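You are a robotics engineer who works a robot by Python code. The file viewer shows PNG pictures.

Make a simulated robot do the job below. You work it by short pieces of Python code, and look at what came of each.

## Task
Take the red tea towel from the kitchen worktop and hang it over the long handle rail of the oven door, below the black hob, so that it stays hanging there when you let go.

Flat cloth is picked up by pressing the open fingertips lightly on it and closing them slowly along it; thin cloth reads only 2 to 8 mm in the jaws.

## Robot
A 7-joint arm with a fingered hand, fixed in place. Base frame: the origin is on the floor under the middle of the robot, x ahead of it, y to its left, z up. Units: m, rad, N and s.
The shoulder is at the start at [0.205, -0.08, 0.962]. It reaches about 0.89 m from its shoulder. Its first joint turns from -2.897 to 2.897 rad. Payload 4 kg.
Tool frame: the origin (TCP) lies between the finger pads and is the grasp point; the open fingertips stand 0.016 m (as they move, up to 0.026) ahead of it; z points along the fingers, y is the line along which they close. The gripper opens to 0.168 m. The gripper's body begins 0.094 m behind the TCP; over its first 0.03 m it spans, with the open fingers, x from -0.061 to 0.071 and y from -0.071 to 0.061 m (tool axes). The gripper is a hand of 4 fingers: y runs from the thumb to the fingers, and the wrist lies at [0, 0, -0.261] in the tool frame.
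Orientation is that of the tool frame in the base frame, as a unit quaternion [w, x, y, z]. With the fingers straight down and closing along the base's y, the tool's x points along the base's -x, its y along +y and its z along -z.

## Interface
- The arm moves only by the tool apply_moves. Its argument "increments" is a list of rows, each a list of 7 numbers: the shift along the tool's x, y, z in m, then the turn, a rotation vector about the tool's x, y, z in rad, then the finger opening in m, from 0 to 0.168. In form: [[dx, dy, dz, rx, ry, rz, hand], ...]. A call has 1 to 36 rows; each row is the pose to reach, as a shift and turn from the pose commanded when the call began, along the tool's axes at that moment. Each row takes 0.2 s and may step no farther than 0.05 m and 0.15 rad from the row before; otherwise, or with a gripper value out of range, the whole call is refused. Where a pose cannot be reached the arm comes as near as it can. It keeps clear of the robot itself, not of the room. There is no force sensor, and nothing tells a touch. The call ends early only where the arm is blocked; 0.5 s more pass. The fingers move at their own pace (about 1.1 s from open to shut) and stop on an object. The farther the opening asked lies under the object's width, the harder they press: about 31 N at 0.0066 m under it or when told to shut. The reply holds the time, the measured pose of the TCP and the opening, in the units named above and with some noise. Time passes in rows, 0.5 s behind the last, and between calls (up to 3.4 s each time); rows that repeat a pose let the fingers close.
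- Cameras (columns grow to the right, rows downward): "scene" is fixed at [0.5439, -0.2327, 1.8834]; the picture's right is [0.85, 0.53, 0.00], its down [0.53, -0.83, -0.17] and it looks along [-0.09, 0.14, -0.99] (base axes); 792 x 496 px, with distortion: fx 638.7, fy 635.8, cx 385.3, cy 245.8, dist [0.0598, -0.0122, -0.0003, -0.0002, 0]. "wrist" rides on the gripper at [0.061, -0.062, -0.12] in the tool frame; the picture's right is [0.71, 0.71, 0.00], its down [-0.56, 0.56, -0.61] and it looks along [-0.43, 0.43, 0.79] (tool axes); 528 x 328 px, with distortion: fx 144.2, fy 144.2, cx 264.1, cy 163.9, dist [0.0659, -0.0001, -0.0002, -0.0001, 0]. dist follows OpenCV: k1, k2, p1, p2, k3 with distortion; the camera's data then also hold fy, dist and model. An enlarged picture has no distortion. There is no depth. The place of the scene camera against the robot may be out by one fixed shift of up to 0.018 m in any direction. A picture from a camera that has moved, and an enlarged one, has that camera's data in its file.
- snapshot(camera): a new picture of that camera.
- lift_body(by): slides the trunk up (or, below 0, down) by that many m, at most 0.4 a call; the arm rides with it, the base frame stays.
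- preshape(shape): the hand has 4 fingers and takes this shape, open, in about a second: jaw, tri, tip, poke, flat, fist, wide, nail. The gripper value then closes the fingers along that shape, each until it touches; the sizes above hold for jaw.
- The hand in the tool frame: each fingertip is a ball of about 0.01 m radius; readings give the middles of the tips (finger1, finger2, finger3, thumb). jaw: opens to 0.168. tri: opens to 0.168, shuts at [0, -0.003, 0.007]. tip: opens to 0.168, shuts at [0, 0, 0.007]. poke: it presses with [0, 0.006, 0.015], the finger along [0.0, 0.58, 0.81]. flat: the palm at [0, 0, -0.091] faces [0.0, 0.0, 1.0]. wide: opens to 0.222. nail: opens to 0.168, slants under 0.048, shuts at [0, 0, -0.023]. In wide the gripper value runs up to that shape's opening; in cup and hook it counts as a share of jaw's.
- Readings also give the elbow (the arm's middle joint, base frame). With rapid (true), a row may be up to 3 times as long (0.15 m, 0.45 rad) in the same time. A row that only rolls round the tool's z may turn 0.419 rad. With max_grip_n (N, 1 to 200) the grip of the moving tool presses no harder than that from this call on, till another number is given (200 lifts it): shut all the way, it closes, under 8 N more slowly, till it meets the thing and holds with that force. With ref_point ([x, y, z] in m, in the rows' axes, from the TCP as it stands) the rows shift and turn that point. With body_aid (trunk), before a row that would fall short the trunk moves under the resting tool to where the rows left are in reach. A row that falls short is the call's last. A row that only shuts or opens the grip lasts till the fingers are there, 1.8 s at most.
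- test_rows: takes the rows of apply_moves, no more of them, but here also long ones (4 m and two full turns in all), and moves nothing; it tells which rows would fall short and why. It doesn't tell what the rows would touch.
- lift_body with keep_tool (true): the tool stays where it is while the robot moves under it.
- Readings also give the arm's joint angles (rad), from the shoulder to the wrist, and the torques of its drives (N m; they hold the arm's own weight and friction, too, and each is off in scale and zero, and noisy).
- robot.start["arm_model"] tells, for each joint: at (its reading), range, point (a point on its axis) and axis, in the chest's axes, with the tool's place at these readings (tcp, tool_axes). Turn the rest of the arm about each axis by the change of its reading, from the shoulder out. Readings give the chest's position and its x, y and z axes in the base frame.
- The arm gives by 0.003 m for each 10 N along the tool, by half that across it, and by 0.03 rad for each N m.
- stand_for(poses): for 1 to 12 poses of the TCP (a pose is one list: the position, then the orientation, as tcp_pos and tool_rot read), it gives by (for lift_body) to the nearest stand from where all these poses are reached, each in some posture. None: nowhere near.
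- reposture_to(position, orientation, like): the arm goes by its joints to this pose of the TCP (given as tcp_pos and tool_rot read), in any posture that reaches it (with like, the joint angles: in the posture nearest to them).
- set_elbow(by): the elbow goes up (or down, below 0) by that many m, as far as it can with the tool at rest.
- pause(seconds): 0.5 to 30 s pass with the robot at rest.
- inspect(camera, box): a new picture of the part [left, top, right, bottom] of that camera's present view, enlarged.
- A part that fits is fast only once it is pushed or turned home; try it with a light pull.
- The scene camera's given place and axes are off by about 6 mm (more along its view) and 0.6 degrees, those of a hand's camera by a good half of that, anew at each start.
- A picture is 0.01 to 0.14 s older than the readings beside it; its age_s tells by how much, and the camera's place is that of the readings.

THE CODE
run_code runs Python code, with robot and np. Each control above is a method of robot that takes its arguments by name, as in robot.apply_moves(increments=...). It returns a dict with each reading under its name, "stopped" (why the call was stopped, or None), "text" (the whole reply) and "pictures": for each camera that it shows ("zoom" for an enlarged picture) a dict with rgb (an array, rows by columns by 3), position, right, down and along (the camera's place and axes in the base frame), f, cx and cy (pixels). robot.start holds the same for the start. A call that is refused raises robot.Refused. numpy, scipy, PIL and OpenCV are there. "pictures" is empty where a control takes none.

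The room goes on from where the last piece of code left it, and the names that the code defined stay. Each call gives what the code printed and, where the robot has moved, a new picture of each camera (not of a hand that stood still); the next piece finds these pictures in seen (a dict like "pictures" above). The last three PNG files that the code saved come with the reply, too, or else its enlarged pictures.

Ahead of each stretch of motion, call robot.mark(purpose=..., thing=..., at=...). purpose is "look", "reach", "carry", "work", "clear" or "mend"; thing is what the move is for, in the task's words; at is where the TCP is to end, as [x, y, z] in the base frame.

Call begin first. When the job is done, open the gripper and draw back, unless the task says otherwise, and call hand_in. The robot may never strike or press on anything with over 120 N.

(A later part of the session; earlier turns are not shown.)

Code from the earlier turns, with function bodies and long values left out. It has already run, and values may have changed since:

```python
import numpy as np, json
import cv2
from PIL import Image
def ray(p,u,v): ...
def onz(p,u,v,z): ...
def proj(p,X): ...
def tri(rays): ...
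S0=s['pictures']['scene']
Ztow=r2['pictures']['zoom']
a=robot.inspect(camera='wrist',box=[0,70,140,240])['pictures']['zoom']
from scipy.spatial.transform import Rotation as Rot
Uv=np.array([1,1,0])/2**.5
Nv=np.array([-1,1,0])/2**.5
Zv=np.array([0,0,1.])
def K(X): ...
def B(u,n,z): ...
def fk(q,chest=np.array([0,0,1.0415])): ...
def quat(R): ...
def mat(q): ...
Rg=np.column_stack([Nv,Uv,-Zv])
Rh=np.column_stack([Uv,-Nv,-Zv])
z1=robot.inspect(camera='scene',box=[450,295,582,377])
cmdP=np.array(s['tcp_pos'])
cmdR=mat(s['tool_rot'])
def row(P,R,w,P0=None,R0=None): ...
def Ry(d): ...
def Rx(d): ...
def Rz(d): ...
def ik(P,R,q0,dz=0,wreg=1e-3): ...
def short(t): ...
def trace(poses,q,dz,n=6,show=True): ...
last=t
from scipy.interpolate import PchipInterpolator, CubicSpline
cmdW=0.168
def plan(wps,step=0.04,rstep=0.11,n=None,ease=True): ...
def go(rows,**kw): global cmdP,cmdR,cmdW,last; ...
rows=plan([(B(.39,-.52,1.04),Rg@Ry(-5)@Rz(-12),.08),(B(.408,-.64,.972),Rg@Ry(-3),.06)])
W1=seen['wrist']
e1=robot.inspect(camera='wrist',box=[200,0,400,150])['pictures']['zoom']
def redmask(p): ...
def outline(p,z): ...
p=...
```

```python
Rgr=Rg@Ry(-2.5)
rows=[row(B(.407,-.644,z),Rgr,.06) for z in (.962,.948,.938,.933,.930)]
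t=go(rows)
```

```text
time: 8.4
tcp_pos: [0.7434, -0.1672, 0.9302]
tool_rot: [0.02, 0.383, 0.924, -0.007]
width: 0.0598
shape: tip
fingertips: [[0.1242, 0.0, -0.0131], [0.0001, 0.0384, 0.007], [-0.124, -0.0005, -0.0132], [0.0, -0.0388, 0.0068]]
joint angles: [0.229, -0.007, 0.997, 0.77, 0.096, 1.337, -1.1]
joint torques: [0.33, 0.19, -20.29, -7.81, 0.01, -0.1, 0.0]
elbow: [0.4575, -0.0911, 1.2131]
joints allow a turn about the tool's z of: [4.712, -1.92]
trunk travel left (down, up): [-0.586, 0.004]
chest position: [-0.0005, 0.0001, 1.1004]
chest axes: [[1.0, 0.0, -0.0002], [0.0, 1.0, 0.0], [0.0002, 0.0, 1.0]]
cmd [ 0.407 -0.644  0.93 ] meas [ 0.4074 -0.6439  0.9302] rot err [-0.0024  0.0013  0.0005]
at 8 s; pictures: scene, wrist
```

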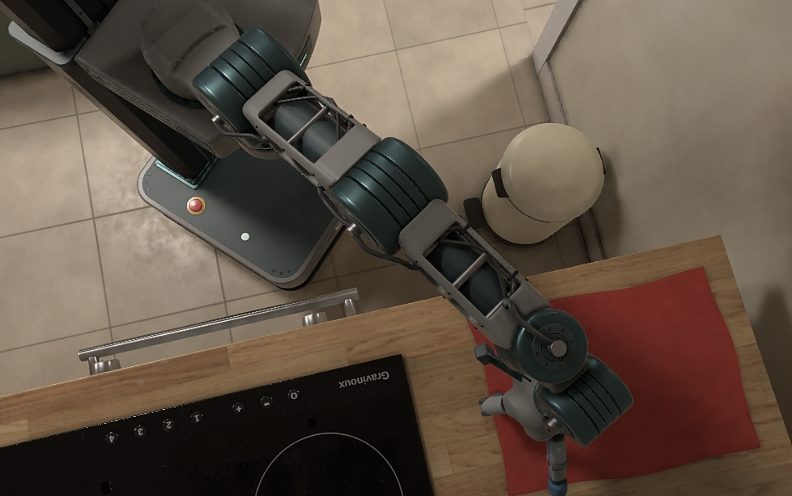

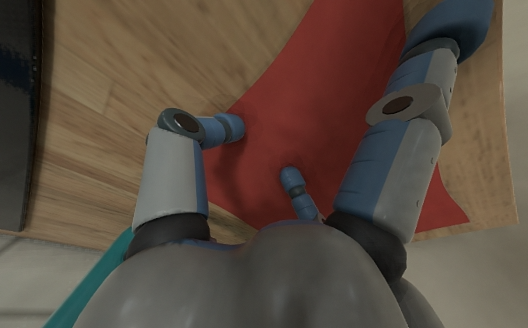

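```python
W2=seen['wrist']
def projN(p,X):
    X=X-p['position'];x=X@p['right'];y=X@p['down'];z=X@p['along'];x=x/z;y=y/z
    if 'dist' in p:
        k1,k2,p1,p2,k3=p['dist'];r2=x*x+y*y;g=1+k1*r2+k2*r2*r2
        x,y=x*g+2*p1*x*y+p2*(r2+2*x*x),y*g+p1*(r2+2*y*y)+2*p2*x*y
    return (p['f']*x+p['cx']).astype(np.float32),(p.get('fy',p['f'])*y+p['cy']).astype(np.float32)
def ortho(p,z,u0,u1,n0,n1,res=0.001):
    uu,nn=np.meshgrid(np.arange(u0,u1,res),np.arange(n1,n0,-res))
    X=uu[...,None]*Uv+nn[...,None]*Nv+z*Zv
    mx,my=projN(p,X);return cv2.remap(p['rgb'],mx,my,cv2.INTER_LINEAR)
def hp(im):
    g=np.log(im.astype(np.float32).mean(2)+5);return cv2.GaussianBlur(g,(0,0),1.2)-cv2.GaussianBlur(g,(0,0),6)
for z in np.arange(.895,.922,.002):
    A=hp(ortho(W1,z,.22,.345,-.68,-.58));Bb=hp(ortho(W2,z,.22,.345,-.68,-.58))
    print(round(z,3),np.corrcoef(A.ravel(),Bb.ravel())[0,1].round(3),np.corrcoef(A[:,45:].ravel(),Bb[:,45:].ravel())[0,1].round(3))
im=np.hstack([ortho(p,.910,.2,.55,-.8,-.46) for p in (S0,W1,W2)])
Image.fromarray(im).save('o.png')
for nm,p in (('W1',W1),('W2',W2)):
  for z in (.905,.911,.917):
    o=outline(p,z);print(nm,z,[o[(abs(o[:,0]-u0)<.004)&(o[:,1]>-.55),1].max().round(4) for u0 in (.42,.43,.44)])
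```

```text
0.895 -0.224 -0.25
0.897 -0.225 -0.25
0.899 -0.223 -0.249
0.901 -0.222 -0.248
0.903 -0.221 -0.251
0.905 -0.219 -0.251
0.907 -0.217 -0.252
0.909 -0.22 -0.255
0.911 -0.217 -0.256
0.913 -0.218 -0.258
0.915 -0.216 -0.26
0.917 -0.218 -0.259
0.919 -0.219 -0.259
0.921 -0.222 -0.258
W1 0.905 [np.float64(-0.5152), np.float64(-0.5161), np.float64(-0.517)]
W1 0.911 [np.float64(-0.5172), np.float64(-0.5182), np.float64(-0.5189)]
W1 0.917 [np.float64(-0.5195), np.float64(-0.5204), np.float64(-0.5207)]
W2 0.905 [np.float64(-0.5158), np.float64(-0.5222), np.float64(-0.5321)]
W2 0.911 [np.float64(-0.5208), np.float64(-0.529), np.float64(-0.5365)]
Traceback (most recent call last):
  File "code14", line 21, in <module>
    o=outline(p,z);print(nm,z,[o[(abs(o[:,0]-u0)<.004)&(o[:,1]>-.55),1].max().round(4) for u0 in (.42,.43,.44)])
                               ~~~~~~~~~~~~~~~~~~~~~~~~~~~~~~~~~~~~~~~~~~~~^^
ValueError: zero-size array to reduction operation maximum which has no identity
at 8 s; pictures: o.png
```

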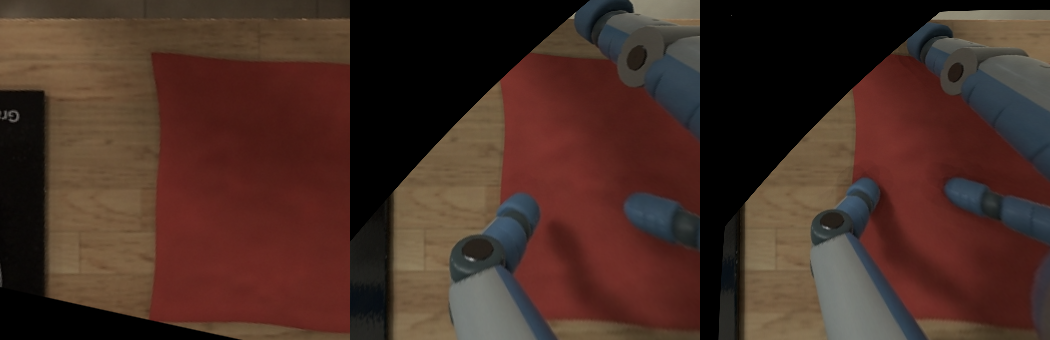

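```python
t=go([row(B(.407,-.644,z),Rgr,.06) for z in (.928,.926)])
```

```text
time: 9.0
tcp_pos: [0.7435, -0.1688, 0.9278]
tool_rot: [0.021, 0.382, 0.924, -0.008]
width: 0.0605
shape: tip
fingertips: [[0.1242, 0.0, -0.0131], [-0.0001, 0.0398, 0.0069], [-0.124, -0.0005, -0.0132], [0.0004, -0.0393, 0.0063]]
joint angles: [0.229, -0.009, 0.998, 0.778, 0.096, 1.326, -1.1]
joint torques: [-0.17, -0.64, -16.72, -5.73, 0.12, -0.16, -0.07]
elbow: [0.4575, -0.0911, 1.2131]
joints allow a turn about the tool's z of: [4.712, -1.92]
trunk travel left (down, up): [-0.586, 0.004]
chest position: [-0.0011, 0.0002, 1.1005]
chest axes: [[1.0, 0.0, 0.0004], [0.0, 1.0, -0.0001], [-0.0004, 0.0001, 1.0]]
cmd [ 0.407 -0.644  0.926] meas [ 0.4064 -0.6451  0.9278] rot err [-0.0013 -0.0013 -0.0013]
at 9 s; pictures: scene, wrist
```

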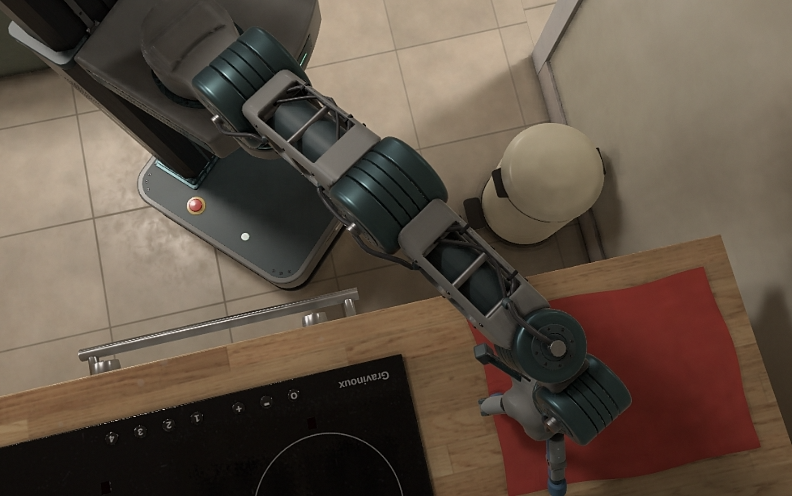

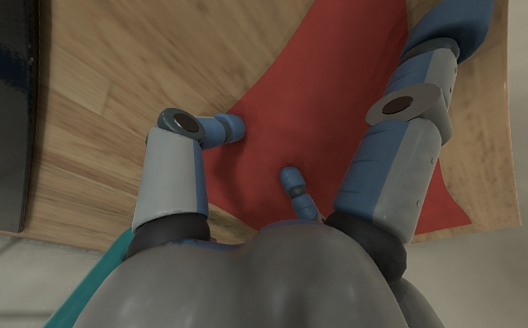

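```python
t=go([[0,0,0,0,0,0,w] for w in (.054,.048,.042,.036,.030,.024,.018,.012,.006,0,0)])
zz=robot.inspect(camera='wrist',box=[190,80,350,220])
```

```text
time: 14.4
tcp_pos: [0.7424, -0.1684, 0.9292]
tool_rot: [0.023, 0.382, 0.924, -0.007]
width: 0.0
shape: tip
fingertips: [[0.1253, -0.0003, -0.0129], [0.0, 0.0066, 0.0084], [-0.124, -0.0005, -0.0132], [-0.0001, -0.0078, 0.0086]]
joint angles: [0.229, -0.007, 0.99, 0.787, 0.091, 1.323, -1.098]
joint torques: [-0.28, -0.8, -14.75, -5.64, 0.01, -0.21, -0.07]
elbow: [0.4545, -0.0894, 1.2149]
joints allow a turn about the tool's z of: [4.712, -1.92]
trunk travel left (down, up): [-0.586, 0.004]
chest position: [-0.0012, -0.0003, 1.0986]
chest axes: [[1.0, -0.0001, 0.0009], [0.0001, 1.0, -0.0002], [-0.0009, 0.0002, 1.0]]
cmd [ 0.407 -0.644  0.926] meas [ 0.4059 -0.644   0.9292] rot err [-0.0047 -0.0042 -0.0013]
at 14 s; pictures: scene, wrist, 048_zoom.png
```

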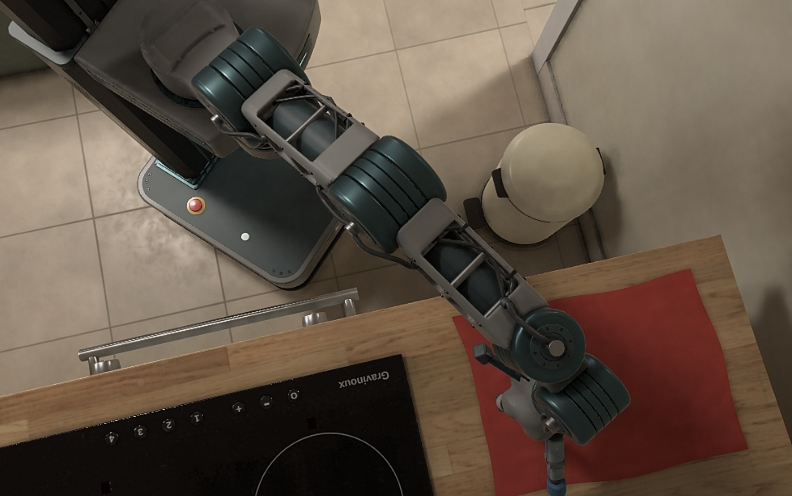

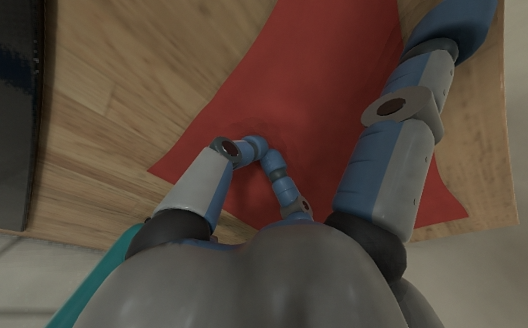

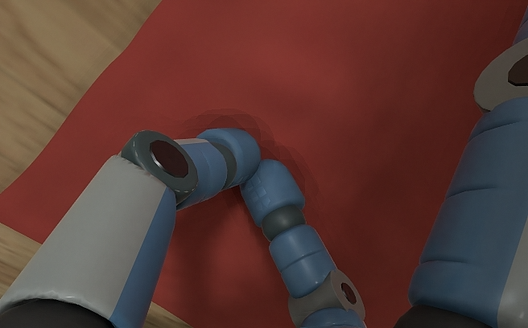

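```python
W3=seen['wrist'];S3=seen['scene']
z3=robot.inspect(camera='wrist',box=[220,120,308,175])['pictures']['zoom']
Image.fromarray(z3['rgb']).resize((1056,656),Image.LANCZOS).save('tips.png')
im=np.hstack([ortho(p,.911,.28,.76,-.82,-.46) for p in (S0,S3,W3)])
Image.fromarray(im).save('o.png')
# edge profile of the towel
import matplotlib
matplotlib.use('Agg');import matplotlib.pyplot as plt
p=z1['pictures']['zoom'];im=p['rgb'].astype(float);f_=im[...,0]/(im[...,1]+1)
pts=[]
for u in range(100,730):
    col=f_[:200,u];k=np.argmax(col>2.0)
    if k>0: pts.append(K(onz(p,u,k-1+(2.0-col[k-1])/(col[k]-col[k-1]),.911)))
pts=np.array(pts)
pts2=[]
for v in range(125,495):
    col=f_[v,:300];k=np.argmax(col>2.0)
    if k>0: pts2.append(K(onz(p,k-1+(2.0-col[k-1])/(col[k]-col[k-1]),v,.911)))
pts2=np.array(pts2)
fig,ax=plt.subplots(2,1,figsize=(10,7));ax[0].plot(pts[:,0],pts[:,1]);ax[1].plot(pts2[:,1],pts2[:,0]);fig.savefig('edge.png')
```

```text
Traceback (most recent call last):
  File "code17", line 7, in <module>
    import matplotlib
ModuleNotFoundError: No module named 'matplotlib'
at 14 s; pictures: tips.png, o.png
```

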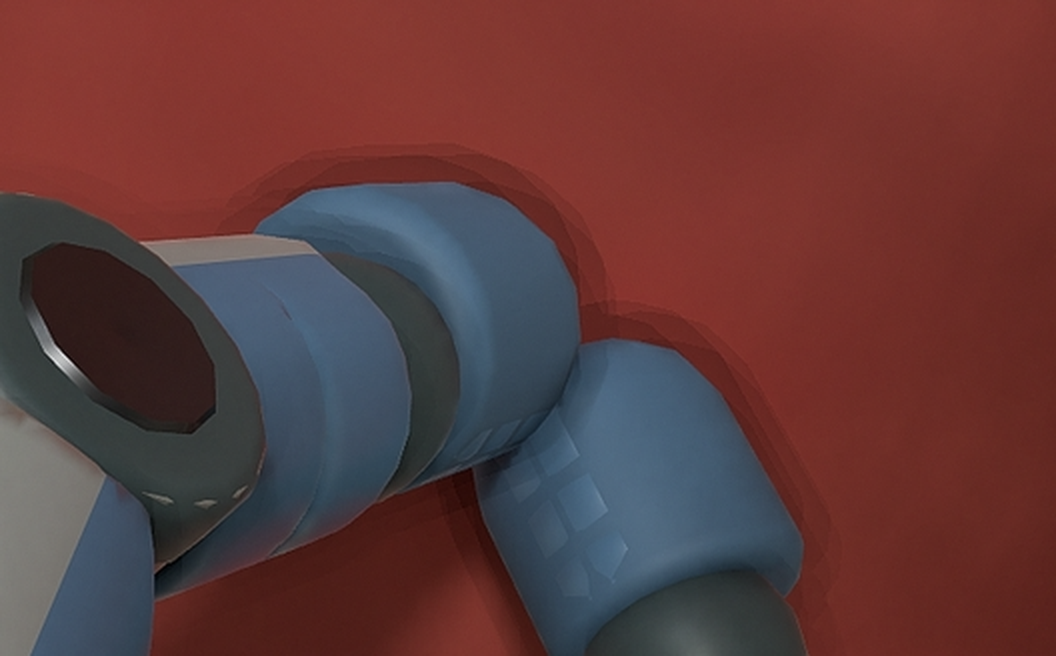

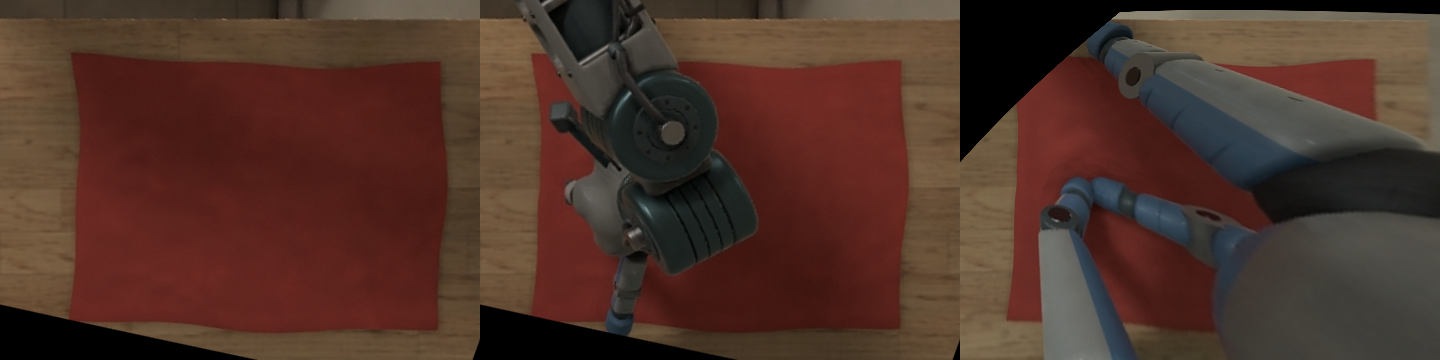

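```python
p=z1['pictures']['zoom'];im=cv2.GaussianBlur(p['rgb'].astype(np.float32),(0,0),1.0);f_=im[...,0]-1.9*im[...,1]
def prof(p,f_,axis,rng,lim):
    pts=[]
    for u in rng:
        col=f_[:lim,u] if axis==0 else f_[u,:lim]
        k=np.argmax(col>5)
        if k>0:
            w=k-1+(5-col[k-1])/(col[k]-col[k-1])
            pts.append(K(onz(p,u,w,.911) if axis==0 else onz(p,w,u,.911)))
    return np.array(pts)
A=prof(p,f_,0,range(100,720),200);Bq=prof(p,f_,1,range(125,495),300)
for arr,i,j in ((A,0,1),(Bq,1,0)):
    out=[]
    for k in range(0,len(arr)-24,12):
        sl=np.polyfit(arr[k:k+24,i],arr[k:k+24,j],1)[0];out.append((round(float(arr[k+12,i]),3),round(float(sl),3)))
    print(out)
```

```text
[(0.358, -0.036), (0.361, -0.042), (0.364, -0.057), (0.367, -0.07), (0.37, -0.075), (0.373, -0.083), (0.376, -0.093), (0.379, -0.1), (0.382, -0.104), (0.385, -0.113), (0.388, -0.115), (0.391, -0.111), (0.394, -0.115), (0.397, -0.124), (0.4, -0.126), (0.403, -0.118), (0.406, -0.119), (0.409, -0.126), (0.412, -0.112), (0.415, -0.111), (0.418, -0.11), (0.421, -0.103), (0.424, -0.1), (0.427, -0.095), (0.43, -0.093), (0.433, -0.077), (0.436, -0.072), (0.44, -0.066), (0.443, -0.06), (0.446, -0.053), (0.449, -0.054), (0.452, -0.045), (0.455, -0.037), (0.458, -0.032), (0.461, -0.024), (0.464, -0.02), (0.467, -0.016), (0.47, -0.009), (0.474, -0.007), (0.477, -0.005), (0.48, -0.0), (0.483, -0.001), (0.486, 0.001), (0.489, -0.01), (0.492, -0.006), (0.495, -0.009), (0.499, -0.012), (0.502, -0.016), (0.505, -0.011), (0.508, -0.025)]
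[(-0.519, -0.124), (-0.522, -0.142), (-0.525, -0.141), (-0.529, -0.151), (-0.532, -0.146), (-0.535, -0.166), (-0.538, -0.176), (-0.541, -0.176), (-0.544, -0.169), (-0.548, -0.175), (-0.551, -0.153), (-0.554, -0.133), (-0.557, -0.137), (-0.56, -0.136), (-0.563, -0.13), (-0.566, -0.116), (-0.569, -0.101), (-0.573, -0.095), (-0.576, -0.075), (-0.579, -0.058), (-0.582, -0.039), (-0.585, -0.036), (-0.588, -0.016), (-0.591, -0.001), (-0.594, 0.003), (-0.597, 0.02), (-0.6, 0.035), (-0.603, 0.048), (-0.606, 0.052)]
at 14 s; pictures: none, as the robot has not moved
```

```python
robot.mark(purpose='mend',thing='red tea towel',at=[float(x) for x in B(.431,-.644,.926)])
rows=[row(B(u,-.644,z),Rgr,w) for u,z,w in ((.407,.936,0),(.411,.945,.03),(.418,.948,.06),(.425,.948,.09),(.430,.946,.12),(.431,.942,.14),(.431,.936,.14),(.431,.931,.14),(.431,.928,.14),(.431,.9255,.14))]
tt=robot.test_rows(increments=rows);print(short(tt))
if 'every row' in tt['text']: t=go(rows)
```

```text
every row is in reach
time: 16.9
tcp_pos: [0.7587, -0.1517, 0.9264]
tool_rot: [0.021, 0.383, 0.923, -0.009]
width: 0.1394
shape: tip
fingertips: [[0.1253, -0.0003, -0.0129], [-0.0003, 0.0788, 0.0066], [-0.124, -0.0005, -0.0132], [0.0002, -0.0801, 0.0072]]
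joint angles: [0.185, 0.0, 1.126, 0.546, 0.175, 1.429, -1.143]
joint torques: [-0.02, -0.12, -19.5, -7.08, 0.0, 0.08, -0.03]
elbow: [0.4685, -0.0773, 1.1797]
joints allow a turn about the tool's z of: [4.363, -1.745]
trunk travel left (down, up): [-0.586, 0.004]
chest position: [0.0002, 0.0005, 1.0996]
chest axes: [[1.0, 0.0, 0.0003], [0.0, 1.0, 0.0], [-0.0003, 0.0, 1.0]]
cmd [ 0.431  -0.644   0.9255] meas [ 0.4292 -0.6438  0.9264] rot err [ 0.0006 -0.0021  0.0012]
at 17 s; pictures: scene, wrist
```

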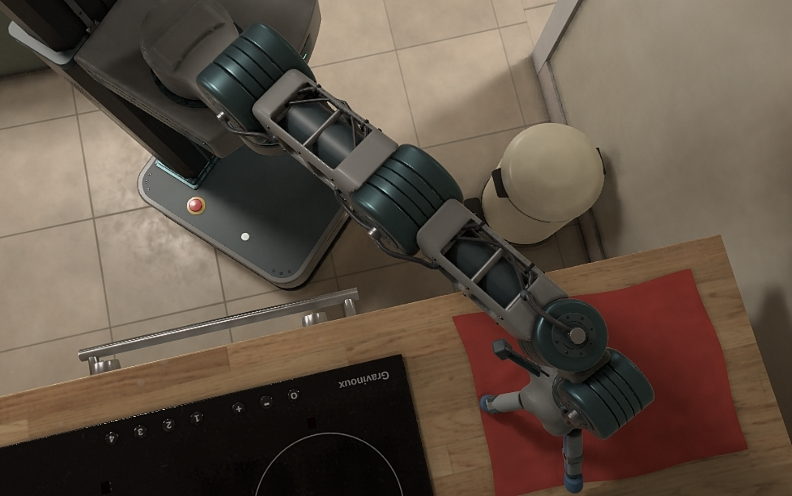

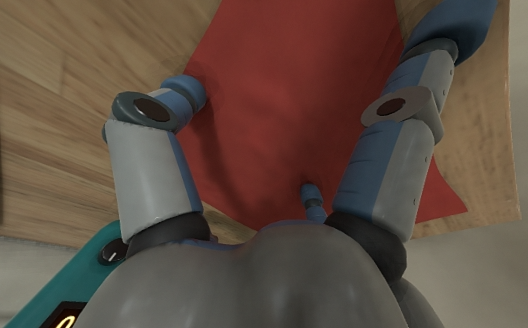

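```python
Pp=B(.431,-.644,.924)
t=go([row(Pp,Rgr,.14)]+[row(Pp,Rgr,w) for w in (.133,.126,.119,.112,.105,.098)])
```

```text
time: 20.4
tcp_pos: [0.7597, -0.1513, 0.9274]
tool_rot: [0.021, 0.383, 0.923, -0.009]
width: 0.1022
shape: tip
fingertips: [[0.1242, -0.0008, -0.0138], [-0.0003, 0.0599, 0.0056], [-0.124, -0.0005, -0.0132], [-0.0006, -0.062, 0.0063]]
joint angles: [0.185, 0.0, 1.127, 0.543, 0.183, 1.431, -1.152]
joint torques: [-0.23, -0.88, -17.33, -5.84, 0.03, -0.12, -0.07]
elbow: [0.4685, -0.0773, 1.1797]
joints allow a turn about the tool's z of: [4.363, -1.745]
trunk travel left (down, up): [-0.586, 0.004]
chest position: [-0.0001, 0.0006, 1.0995]
chest axes: [[1.0, -0.0001, 0.0005], [0.0001, 1.0, -0.0001], [-0.0005, 0.0001, 1.0]]
cmd [ 0.431 -0.644  0.924] meas [ 0.4302 -0.6442  0.9274] rot err [ 0.0006 -0.0021  0.0012]
at 20 s; pictures: scene, wrist
```

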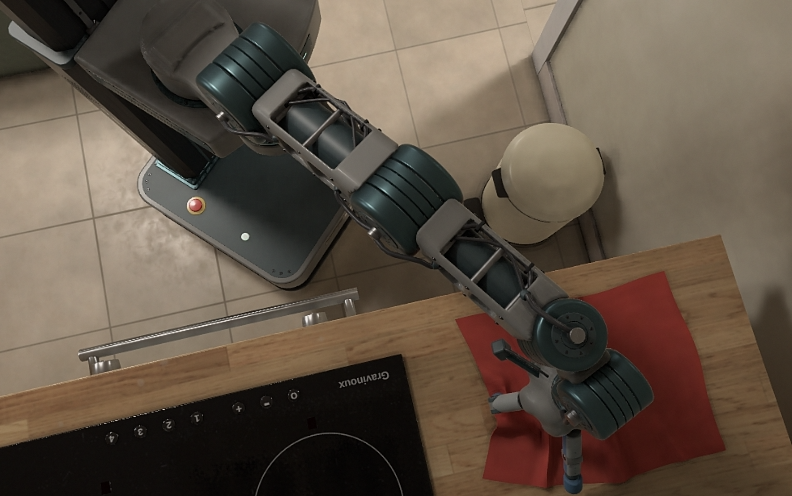

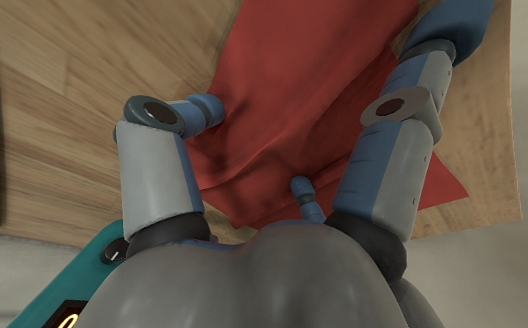

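```python
W4=seen['wrist'];S4=seen['scene']
z4=robot.inspect(camera='wrist',box=[150,50,410,240])['pictures']['zoom']
Image.fromarray(z4['rgb']).resize((1056,656),Image.LANCZOS).save('tips.png')
z5=robot.inspect(camera='scene',box=[440,260,760,496])['pictures']['zoom']
Image.fromarray(np.clip(z5['rgb']*1.5,0,255).astype(np.uint8)).save('sc.png')
im=np.hstack([ortho(p,.911,.28,.76,-.82,-.46) for p in (S4,W4)])
Image.fromarray(np.clip(im*1.4,0,255).astype(np.uint8)).save('o.png')
```

```text
at 22 s; pictures: tips.png, sc.png, o.png
```

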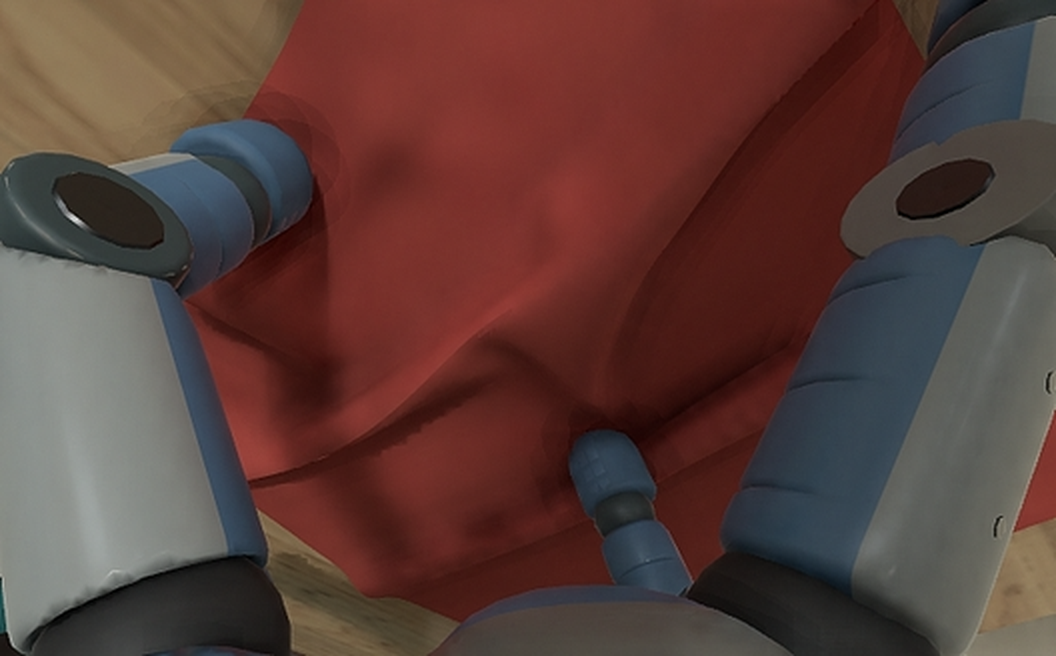

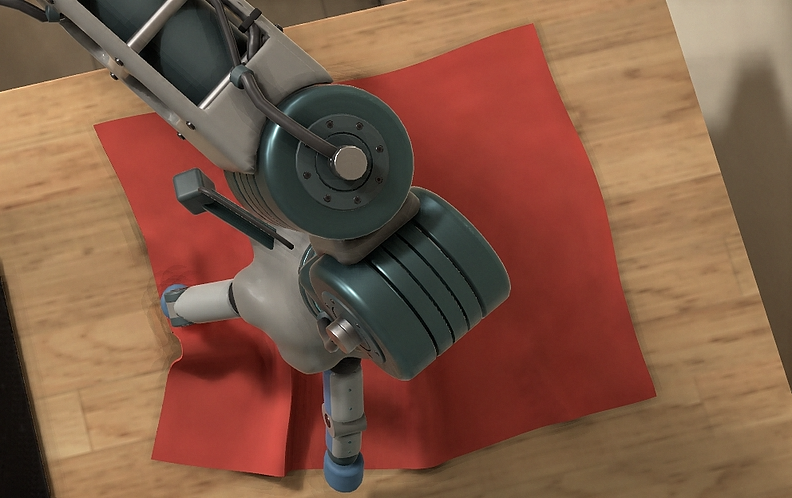

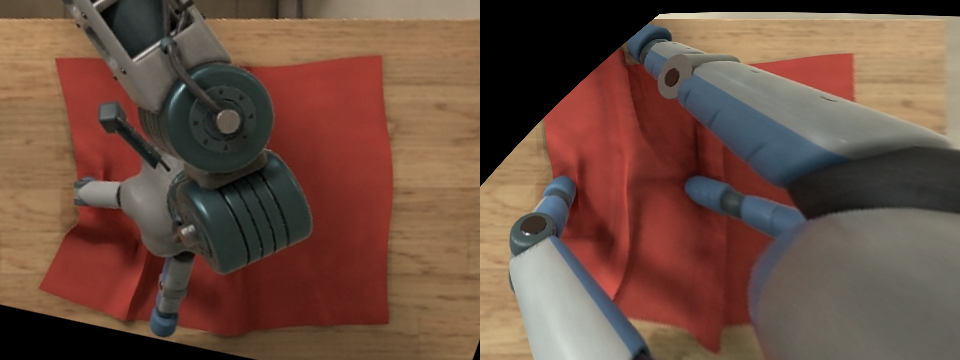

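```python
robot.mark(purpose='reach',thing='red tea towel',at=[float(x) for x in B(.427,-.644,.932)])
t=go([row(Pp,Rgr,w) for w in (.091,.084,.078)]+[row(B(u,-.644,z),Rgr,w) for u,z,w in ((.431,.929,.078),(.431,.933,.078),(.430,.933,.068),(.429,.933,.058),(.428,.933,.048),(.427,.933,.040))])
W5=seen['wrist']
z4=robot.inspect(camera='wrist',box=[170,70,370,220])['pictures']['zoom']
Image.fromarray(z4['rgb']).resize((1056,656),Image.LANCZOS).save('tips.png')
z5=robot.inspect(camera='scene',box=[440,260,760,496])['pictures']['zoom']
Image.fromarray(np.clip(z5['rgb']*1.5,0,255).astype(np.uint8)).save('sc.png')
```

```text
time: 40.2
tcp_pos: [0.7569, -0.1541, 0.9334]
tool_rot: [0.021, 0.383, 0.923, -0.007]
width: 0.039
shape: tip
fingertips: [[0.1228, 0.0001, -0.0119], [0.0, 0.021, 0.0029], [-0.1235, -0.0007, -0.0117], [0.0006, -0.0252, 0.0054]]
joint angles: [0.188, 0.005, 1.101, 0.572, 0.162, 1.428, -1.141]
joint torques: [0.13, -0.16, -20.67, -8.12, 0.1, -0.02, -0.05]
elbow: [0.4684, -0.079, 1.1874]
joints allow a turn about the tool's z of: [4.363, -1.745]
trunk travel left (down, up): [-0.586, 0.004]
chest position: [0.0006, 0.0005, 1.0995]
chest axes: [[1.0, 0.0, -0.0002], [0.0, 1.0, 0.0], [0.0002, 0.0, 1.0]]
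cmd [ 0.427 -0.644  0.933] meas [ 0.4262 -0.6442  0.9334] rot err [-0.0031 -0.0006  0.0013]
at 40 s; pictures: scene, wrist, tips.png, sc.png
```

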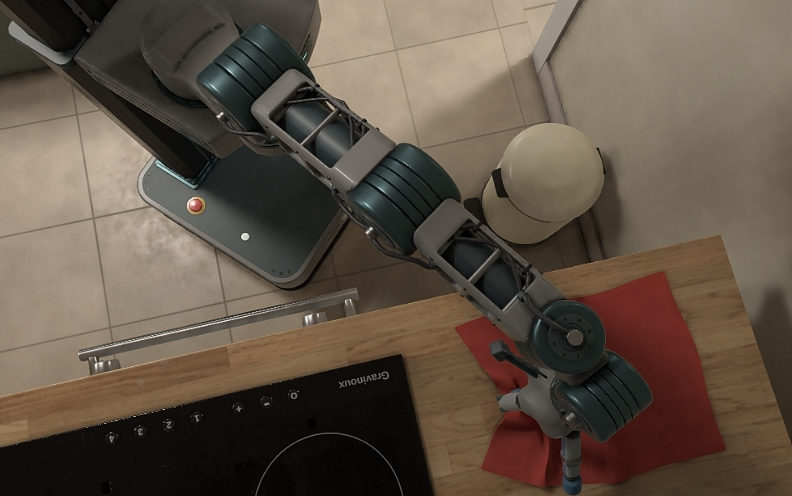

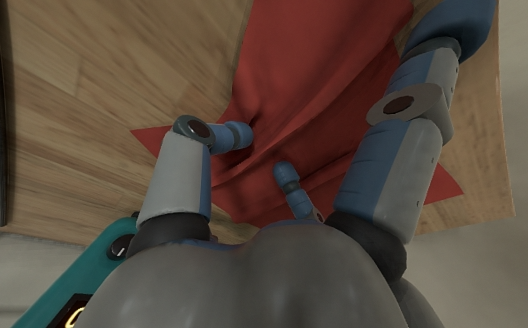

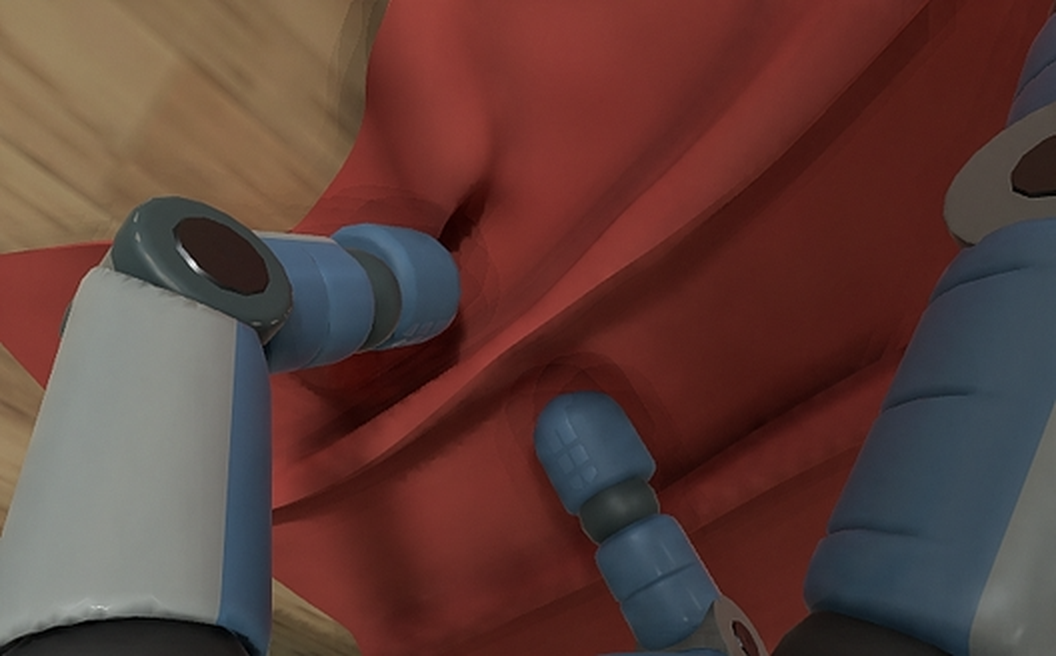

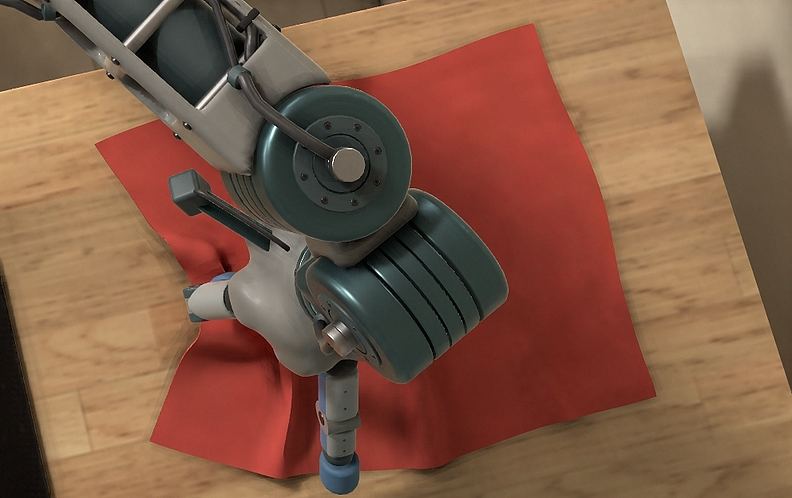

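```python
Pq=B(.426,-.644,.928)
t=go([row(B(.4265,-.644,.930),Rgr,.040),row(Pq,Rgr,.040),row(Pq,Rgr,.028),row(Pq,Rgr,.016),row(Pq,Rgr,0),row(Pq,Rgr,0)])
z4=robot.inspect(camera='wrist',box=[190,85,350,205])['pictures']['zoom']
Image.fromarray(z4['rgb']).resize((1056,656),Image.LANCZOS).save('tips.png')
```

```text
time: 43.1
tcp_pos: [0.754, -0.1534, 0.9271]
tool_rot: [0.02, 0.382, 0.924, -0.007]
width: 0.0237
shape: tip
fingertips: [[0.1002, -0.0001, 0.0032], [-0.0002, 0.0056, -0.0012], [-0.1007, 0.0001, 0.003], [-0.0005, -0.011, 0.0005]]
joint angles: [0.187, 0.012, 1.093, 0.606, 0.131, 1.407, -1.115]
joint torques: [1.0, 0.4, -19.45, -8.08, 0.07, -0.21, 0.0]
elbow: [0.4672, -0.0788, 1.1867]
joints allow a turn about the tool's z of: [4.363, -1.92]
trunk travel left (down, up): [-0.586, 0.004]
chest position: [0.0003, 0.0006, 1.0996]
chest axes: [[1.0, 0.0001, 0.0001], [-0.0001, 1.0, -0.0001], [-0.0001, 0.0001, 1.0]]
cmd [ 0.426 -0.644  0.928] meas [ 0.4247 -0.6416  0.9271] rot err [-0.0024  0.0013 -0.0013]
at 43 s; pictures: scene, wrist, tips.png
```

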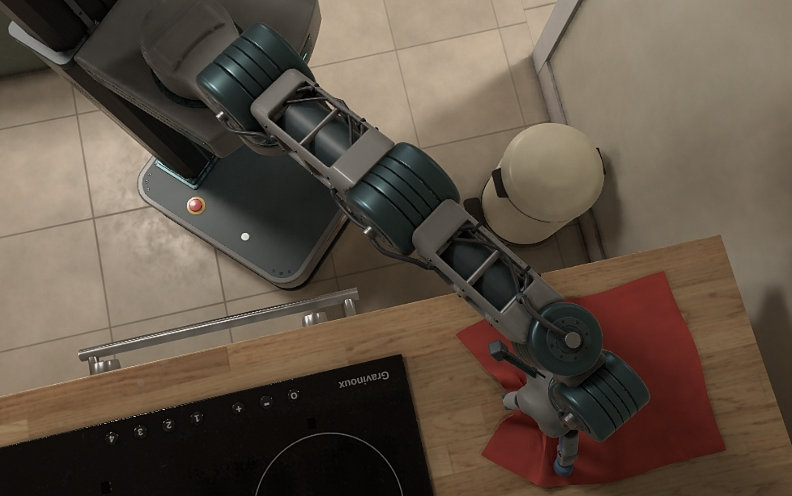

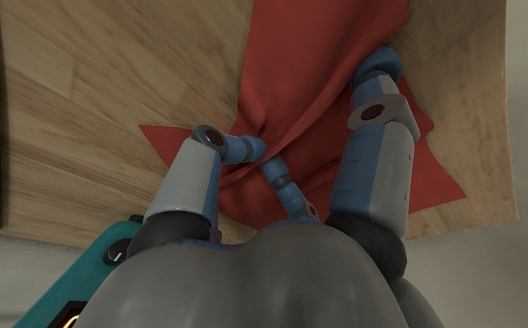

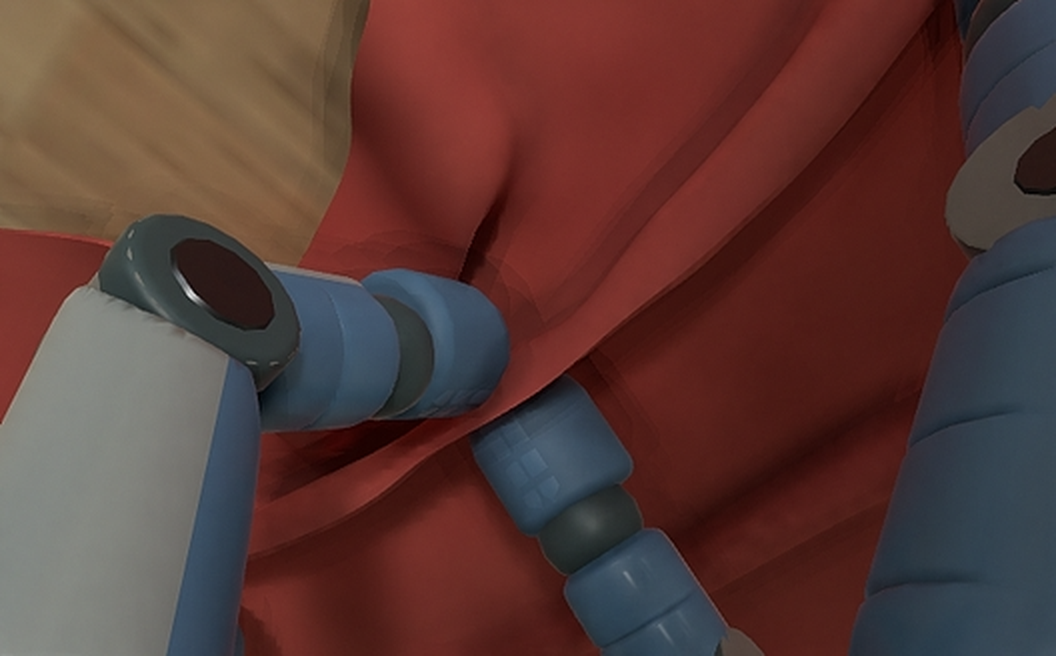

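```python
robot.mark(purpose='carry',thing='red tea towel',at=[float(x) for x in B(-.05,-.43,1.08)])
rows=plan([(B(.427,-.638,.955),Rg@Ry(-4),0),(B(.435,-.58,1.04),Rg@Ry(-13),0)],step=.02)
tt=robot.test_rows(increments=rows.tolist());print(len(rows),short(tt))
if 'every row' in tt['text']: t=go(rows)
```

```text
9 every row is in reach
time: 45.3
tcp_pos: [0.7167, -0.1002, 1.0404]
tool_rot: [0.105, 0.38, 0.918, -0.042]
width: 0.0237
shape: tip
fingertips: [[0.0983, -0.0002, 0.0045], [-0.0002, 0.0056, -0.0012], [-0.0979, -0.0008, 0.0056], [-0.0005, -0.011, 0.0005]]
joint angles: [0.084, -0.051, 0.56, 1.171, 0.438, 1.21, -1.248]
joint torques: [-0.25, -0.26, -15.76, -8.36, 0.23, -0.26, -0.08]
elbow: [0.3953, -0.0193, 1.3044]
joints allow a turn about the tool's z of: [5.061, -1.745]
trunk travel left (down, up): [-0.586, 0.004]
chest position: [0.0001, 0.0005, 1.0995]
chest axes: [[1.0, 0.0, 0.0004], [0.0, 1.0, 0.0], [-0.0004, 0.0, 1.0]]
cmd [ 0.435 -0.58   1.04 ] meas [ 0.4359 -0.5776  1.0404] rot err [-0.0028  0.0002 -0.0001]
at 45 s; pictures: scene, wrist
```

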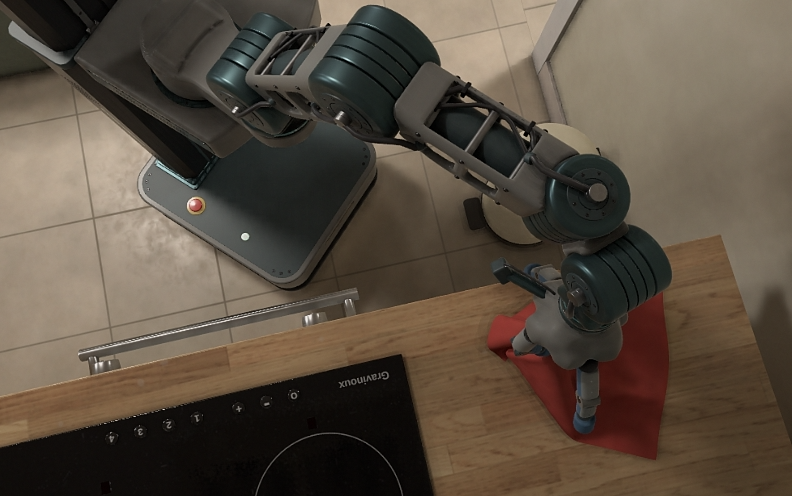

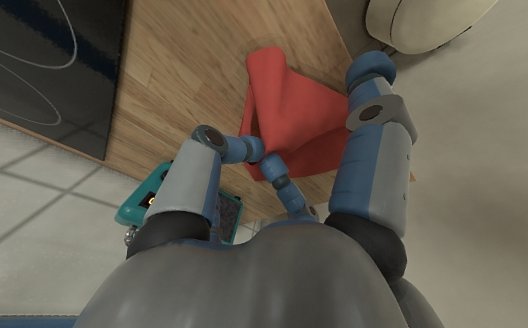

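```python
z4=robot.inspect(camera='wrist',box=[190,40,390,200])['pictures']['zoom']
Image.fromarray(z4['rgb']).resize((1056,656),Image.LANCZOS).save('tips.png')
z5=robot.inspect(camera='scene',box=[440,260,760,496])['pictures']['zoom']
Image.fromarray(np.clip(z5['rgb']*1.5,0,255).astype(np.uint8)).save('sc.png')
```

```text
at 46 s; pictures: tips.png, sc.png
```

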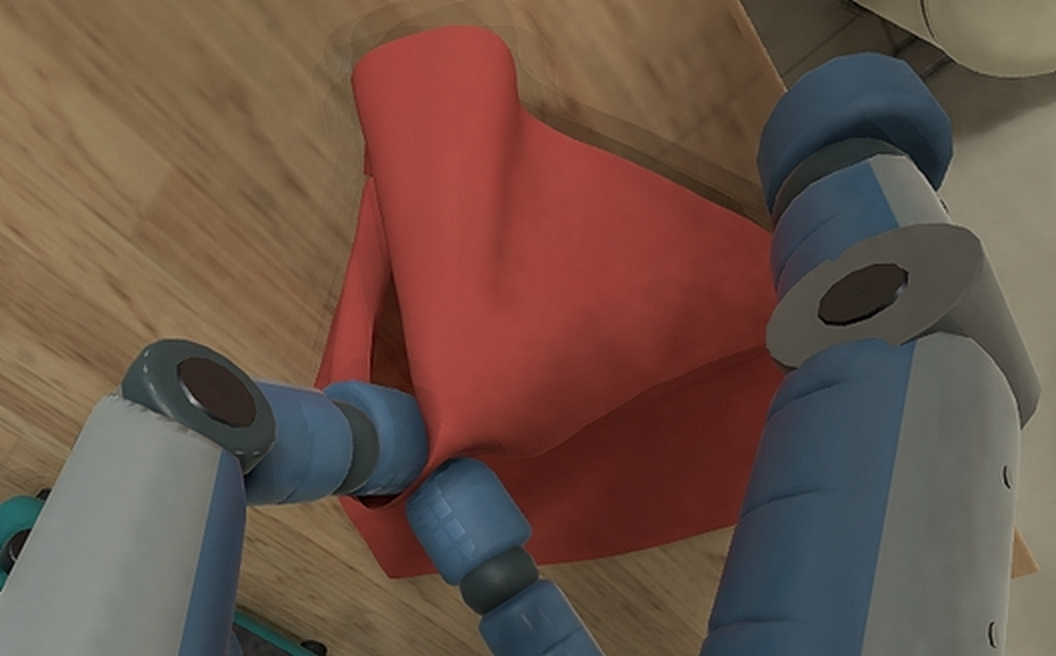

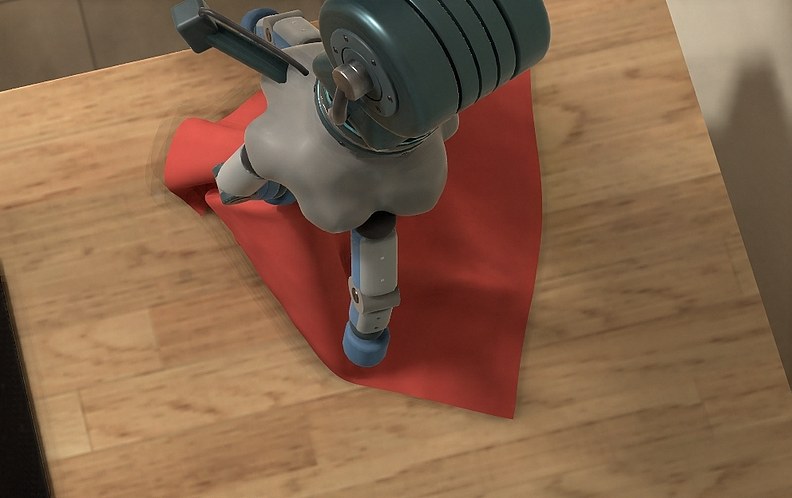

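```python
for P,tl,yw in (((.40,-.52,1.17),25,10),((.38,-.52,1.19),30,15),((.36,-.51,1.18),28,20),((.36,-.50,1.17),25,20)):
    R=Rg@Ry(-tl)@Rz(yw)
    rows=[row(B(*P),R,0),row(B(.16,-.42,1.13),Rg@Ry(-15)@Rz(58),0),row(B(-.05,-.40,1.08),Rh@Rx(-10),0)]
    print(P,tl,short(robot.test_rows(increments=rows)))
```

```text
(0.4, -0.52, 1.17) 25 every row is in reach
(0.38, -0.52, 1.19) 30 every row is in reach
(0.36, -0.51, 1.18) 28 every row is in reach
(0.36, -0.5, 1.17) 25 every row is in reach
at 46 s; pictures: scene, wrist
```

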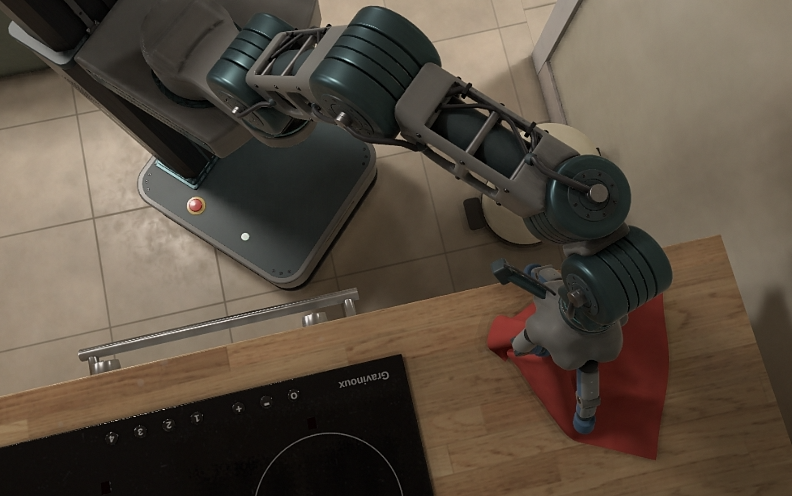

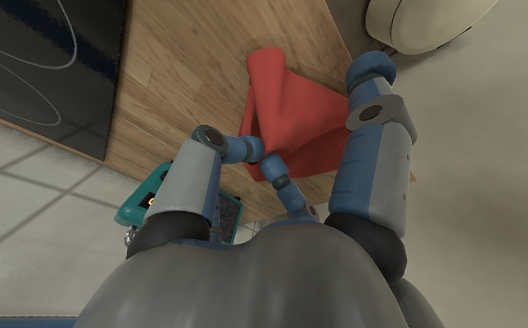

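```python
rows=plan([(B(.42,-.55,1.12),Rg@Ry(-21)@Rz(5),0),(B(.37,-.52,1.185),Rg@Ry(-29)@Rz(18),0)],step=.022,rstep=.06)
tt=robot.test_rows(increments=rows.tolist());print(len(rows),short(tt))
if 'every row' in tt['text']: t=go(rows)
z4=robot.inspect(camera='wrist',box=[170,10,370,200])['pictures']['zoom']
Image.fromarray(z4['rgb']).resize((1056,656),Image.LANCZOS).save('tips.png')
```

```text
11 every row is in reach
time: 49.0
tcp_pos: [0.6286, -0.1061, 1.1851]
tool_rot: [0.244, 0.506, 0.825, -0.059]
width: 0.0237
shape: tip
fingertips: [[0.0983, -0.0002, 0.0045], [-0.0002, 0.0056, -0.0012], [-0.0979, -0.0008, 0.0056], [-0.0005, -0.011, 0.0005]]
joint angles: [-0.087, -0.019, 0.101, 1.391, 1.018, 1.108, -1.396]
joint torques: [-0.16, 0.62, -10.22, -8.14, -0.02, -0.83, -0.05]
elbow: [0.2876, 0.021, 1.3562]
joints allow a turn about the tool's z of: [4.363, -1.571]
trunk travel left (down, up): [-0.586, 0.004]
chest position: [0.0007, 0.0005, 1.0995]
chest axes: [[1.0, 0.0, -0.0002], [0.0, 1.0, 0.0], [0.0002, 0.0, 1.0]]
cmd [ 0.37  -0.52   1.185] meas [ 0.3695 -0.5195  1.1851] rot err [ 0.0005 -0.0017  0.0005]
at 49 s; pictures: scene, wrist, tips.png
```

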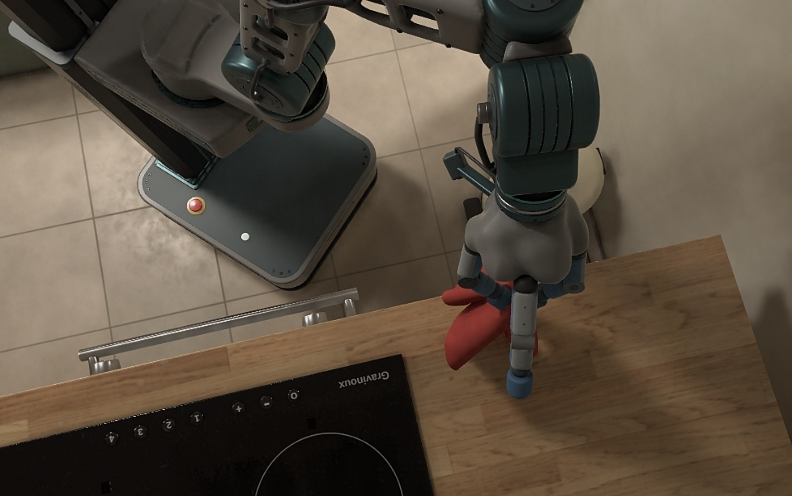

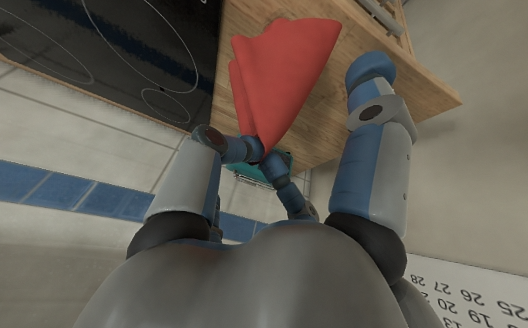

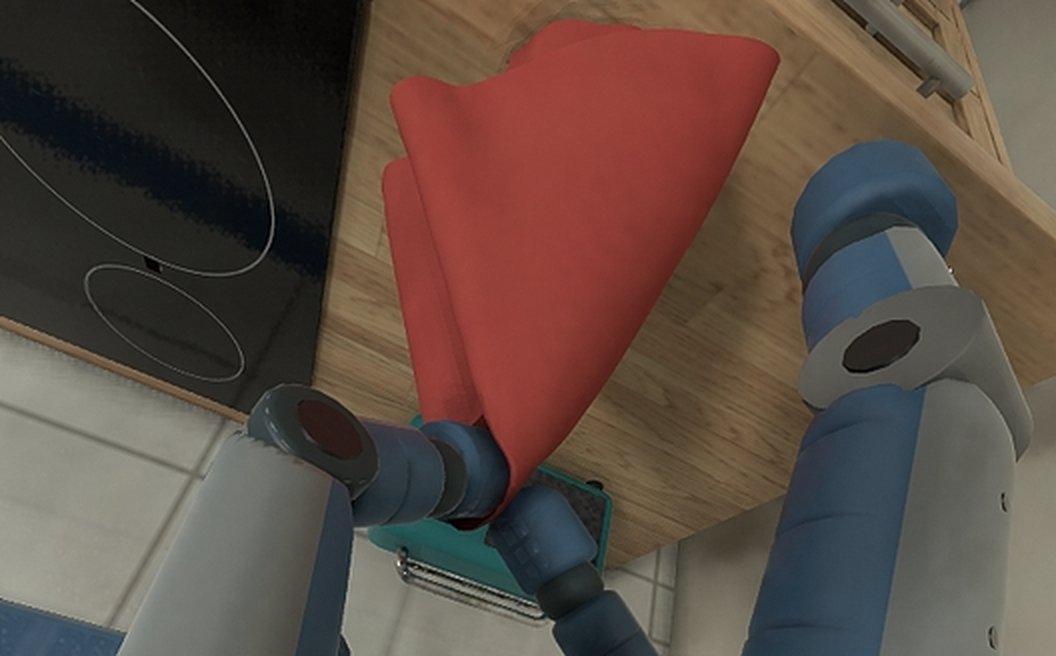

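```python
def RH(tl,yw=90): return Rg@Ry(-tl)@Rz(yw)
rows=plan([(B(.28,-.44,1.18),RH(27,35),0),(B(.12,-.395,1.14),RH(23,63),0),(B(-.05,-.41,1.10),RH(20),0)],step=.027,rstep=.08)
tt=robot.test_rows(increments=rows.tolist());print(len(rows),short(tt))
if 'every row' in tt['text']: t=go(rows)
```

```text
20 every row is in reach
time: 57.2
tcp_pos: [0.2523, -0.3245, 1.0994]
tool_rot: [0.161, 0.911, 0.375, 0.065]
width: 0.0234
shape: tip
fingertips: [[0.0983, -0.0002, 0.0045], [-0.0002, 0.0056, -0.0012], [-0.0979, -0.0008, 0.0056], [-0.0005, -0.011, 0.0005]]
joint angles: [1.454, -0.791, -0.696, 2.321, 0.112, 1.169, 0.017]
joint torques: [-0.07, -0.15, -0.42, -8.42, 0.01, -0.59, -0.03]
elbow: [-0.0315, -0.0761, 1.3206]
joints allow a turn about the tool's z of: [2.967, -2.967]
trunk travel left (down, up): [-0.586, 0.004]
chest position: [0.0002, 0.0005, 1.0995]
chest axes: [[1.0, 0.0, 0.0002], [0.0, 1.0, 0.0], [-0.0002, 0.0, 1.0]]
cmd [-0.05 -0.41  1.1 ] meas [-0.0511 -0.4079  1.0994] rot err [ 0.0002 -0.0038  0.0037]
at 57 s; pictures: scene, wrist
```

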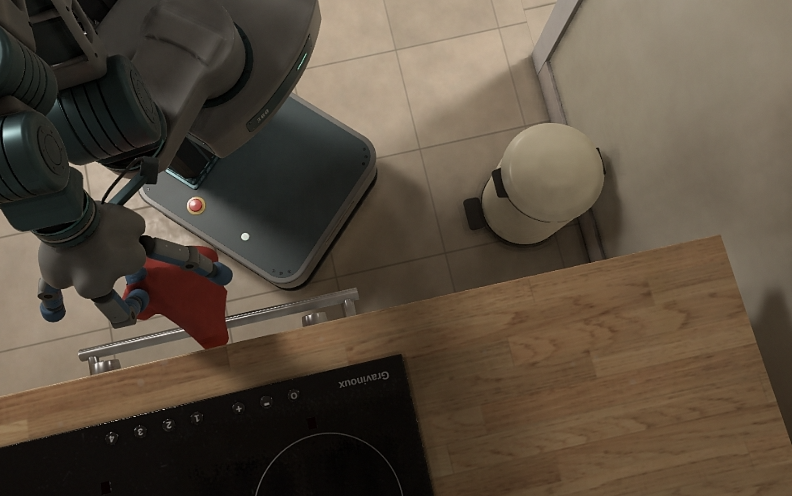

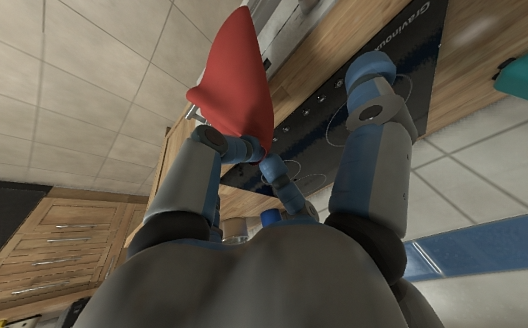

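```python
W6=seen['wrist'];S6=seen['scene']
za=robot.inspect(camera='wrist',box=[160,0,350,170])['pictures']['zoom']
Image.fromarray(za['rgb']).resize((1056,656),Image.LANCZOS).save('tips.png')
zb=robot.inspect(camera='scene',box=[60,220,300,400])['pictures']['zoom']
Image.fromarray(np.clip(zb['rgb']*1.5,0,255).astype(np.uint8)).save('sc.png')
print(K(za['position']))
```

```text
[ 0.0097 -0.3106  1.1911]
at 61 s; pictures: tips.png, sc.png
```

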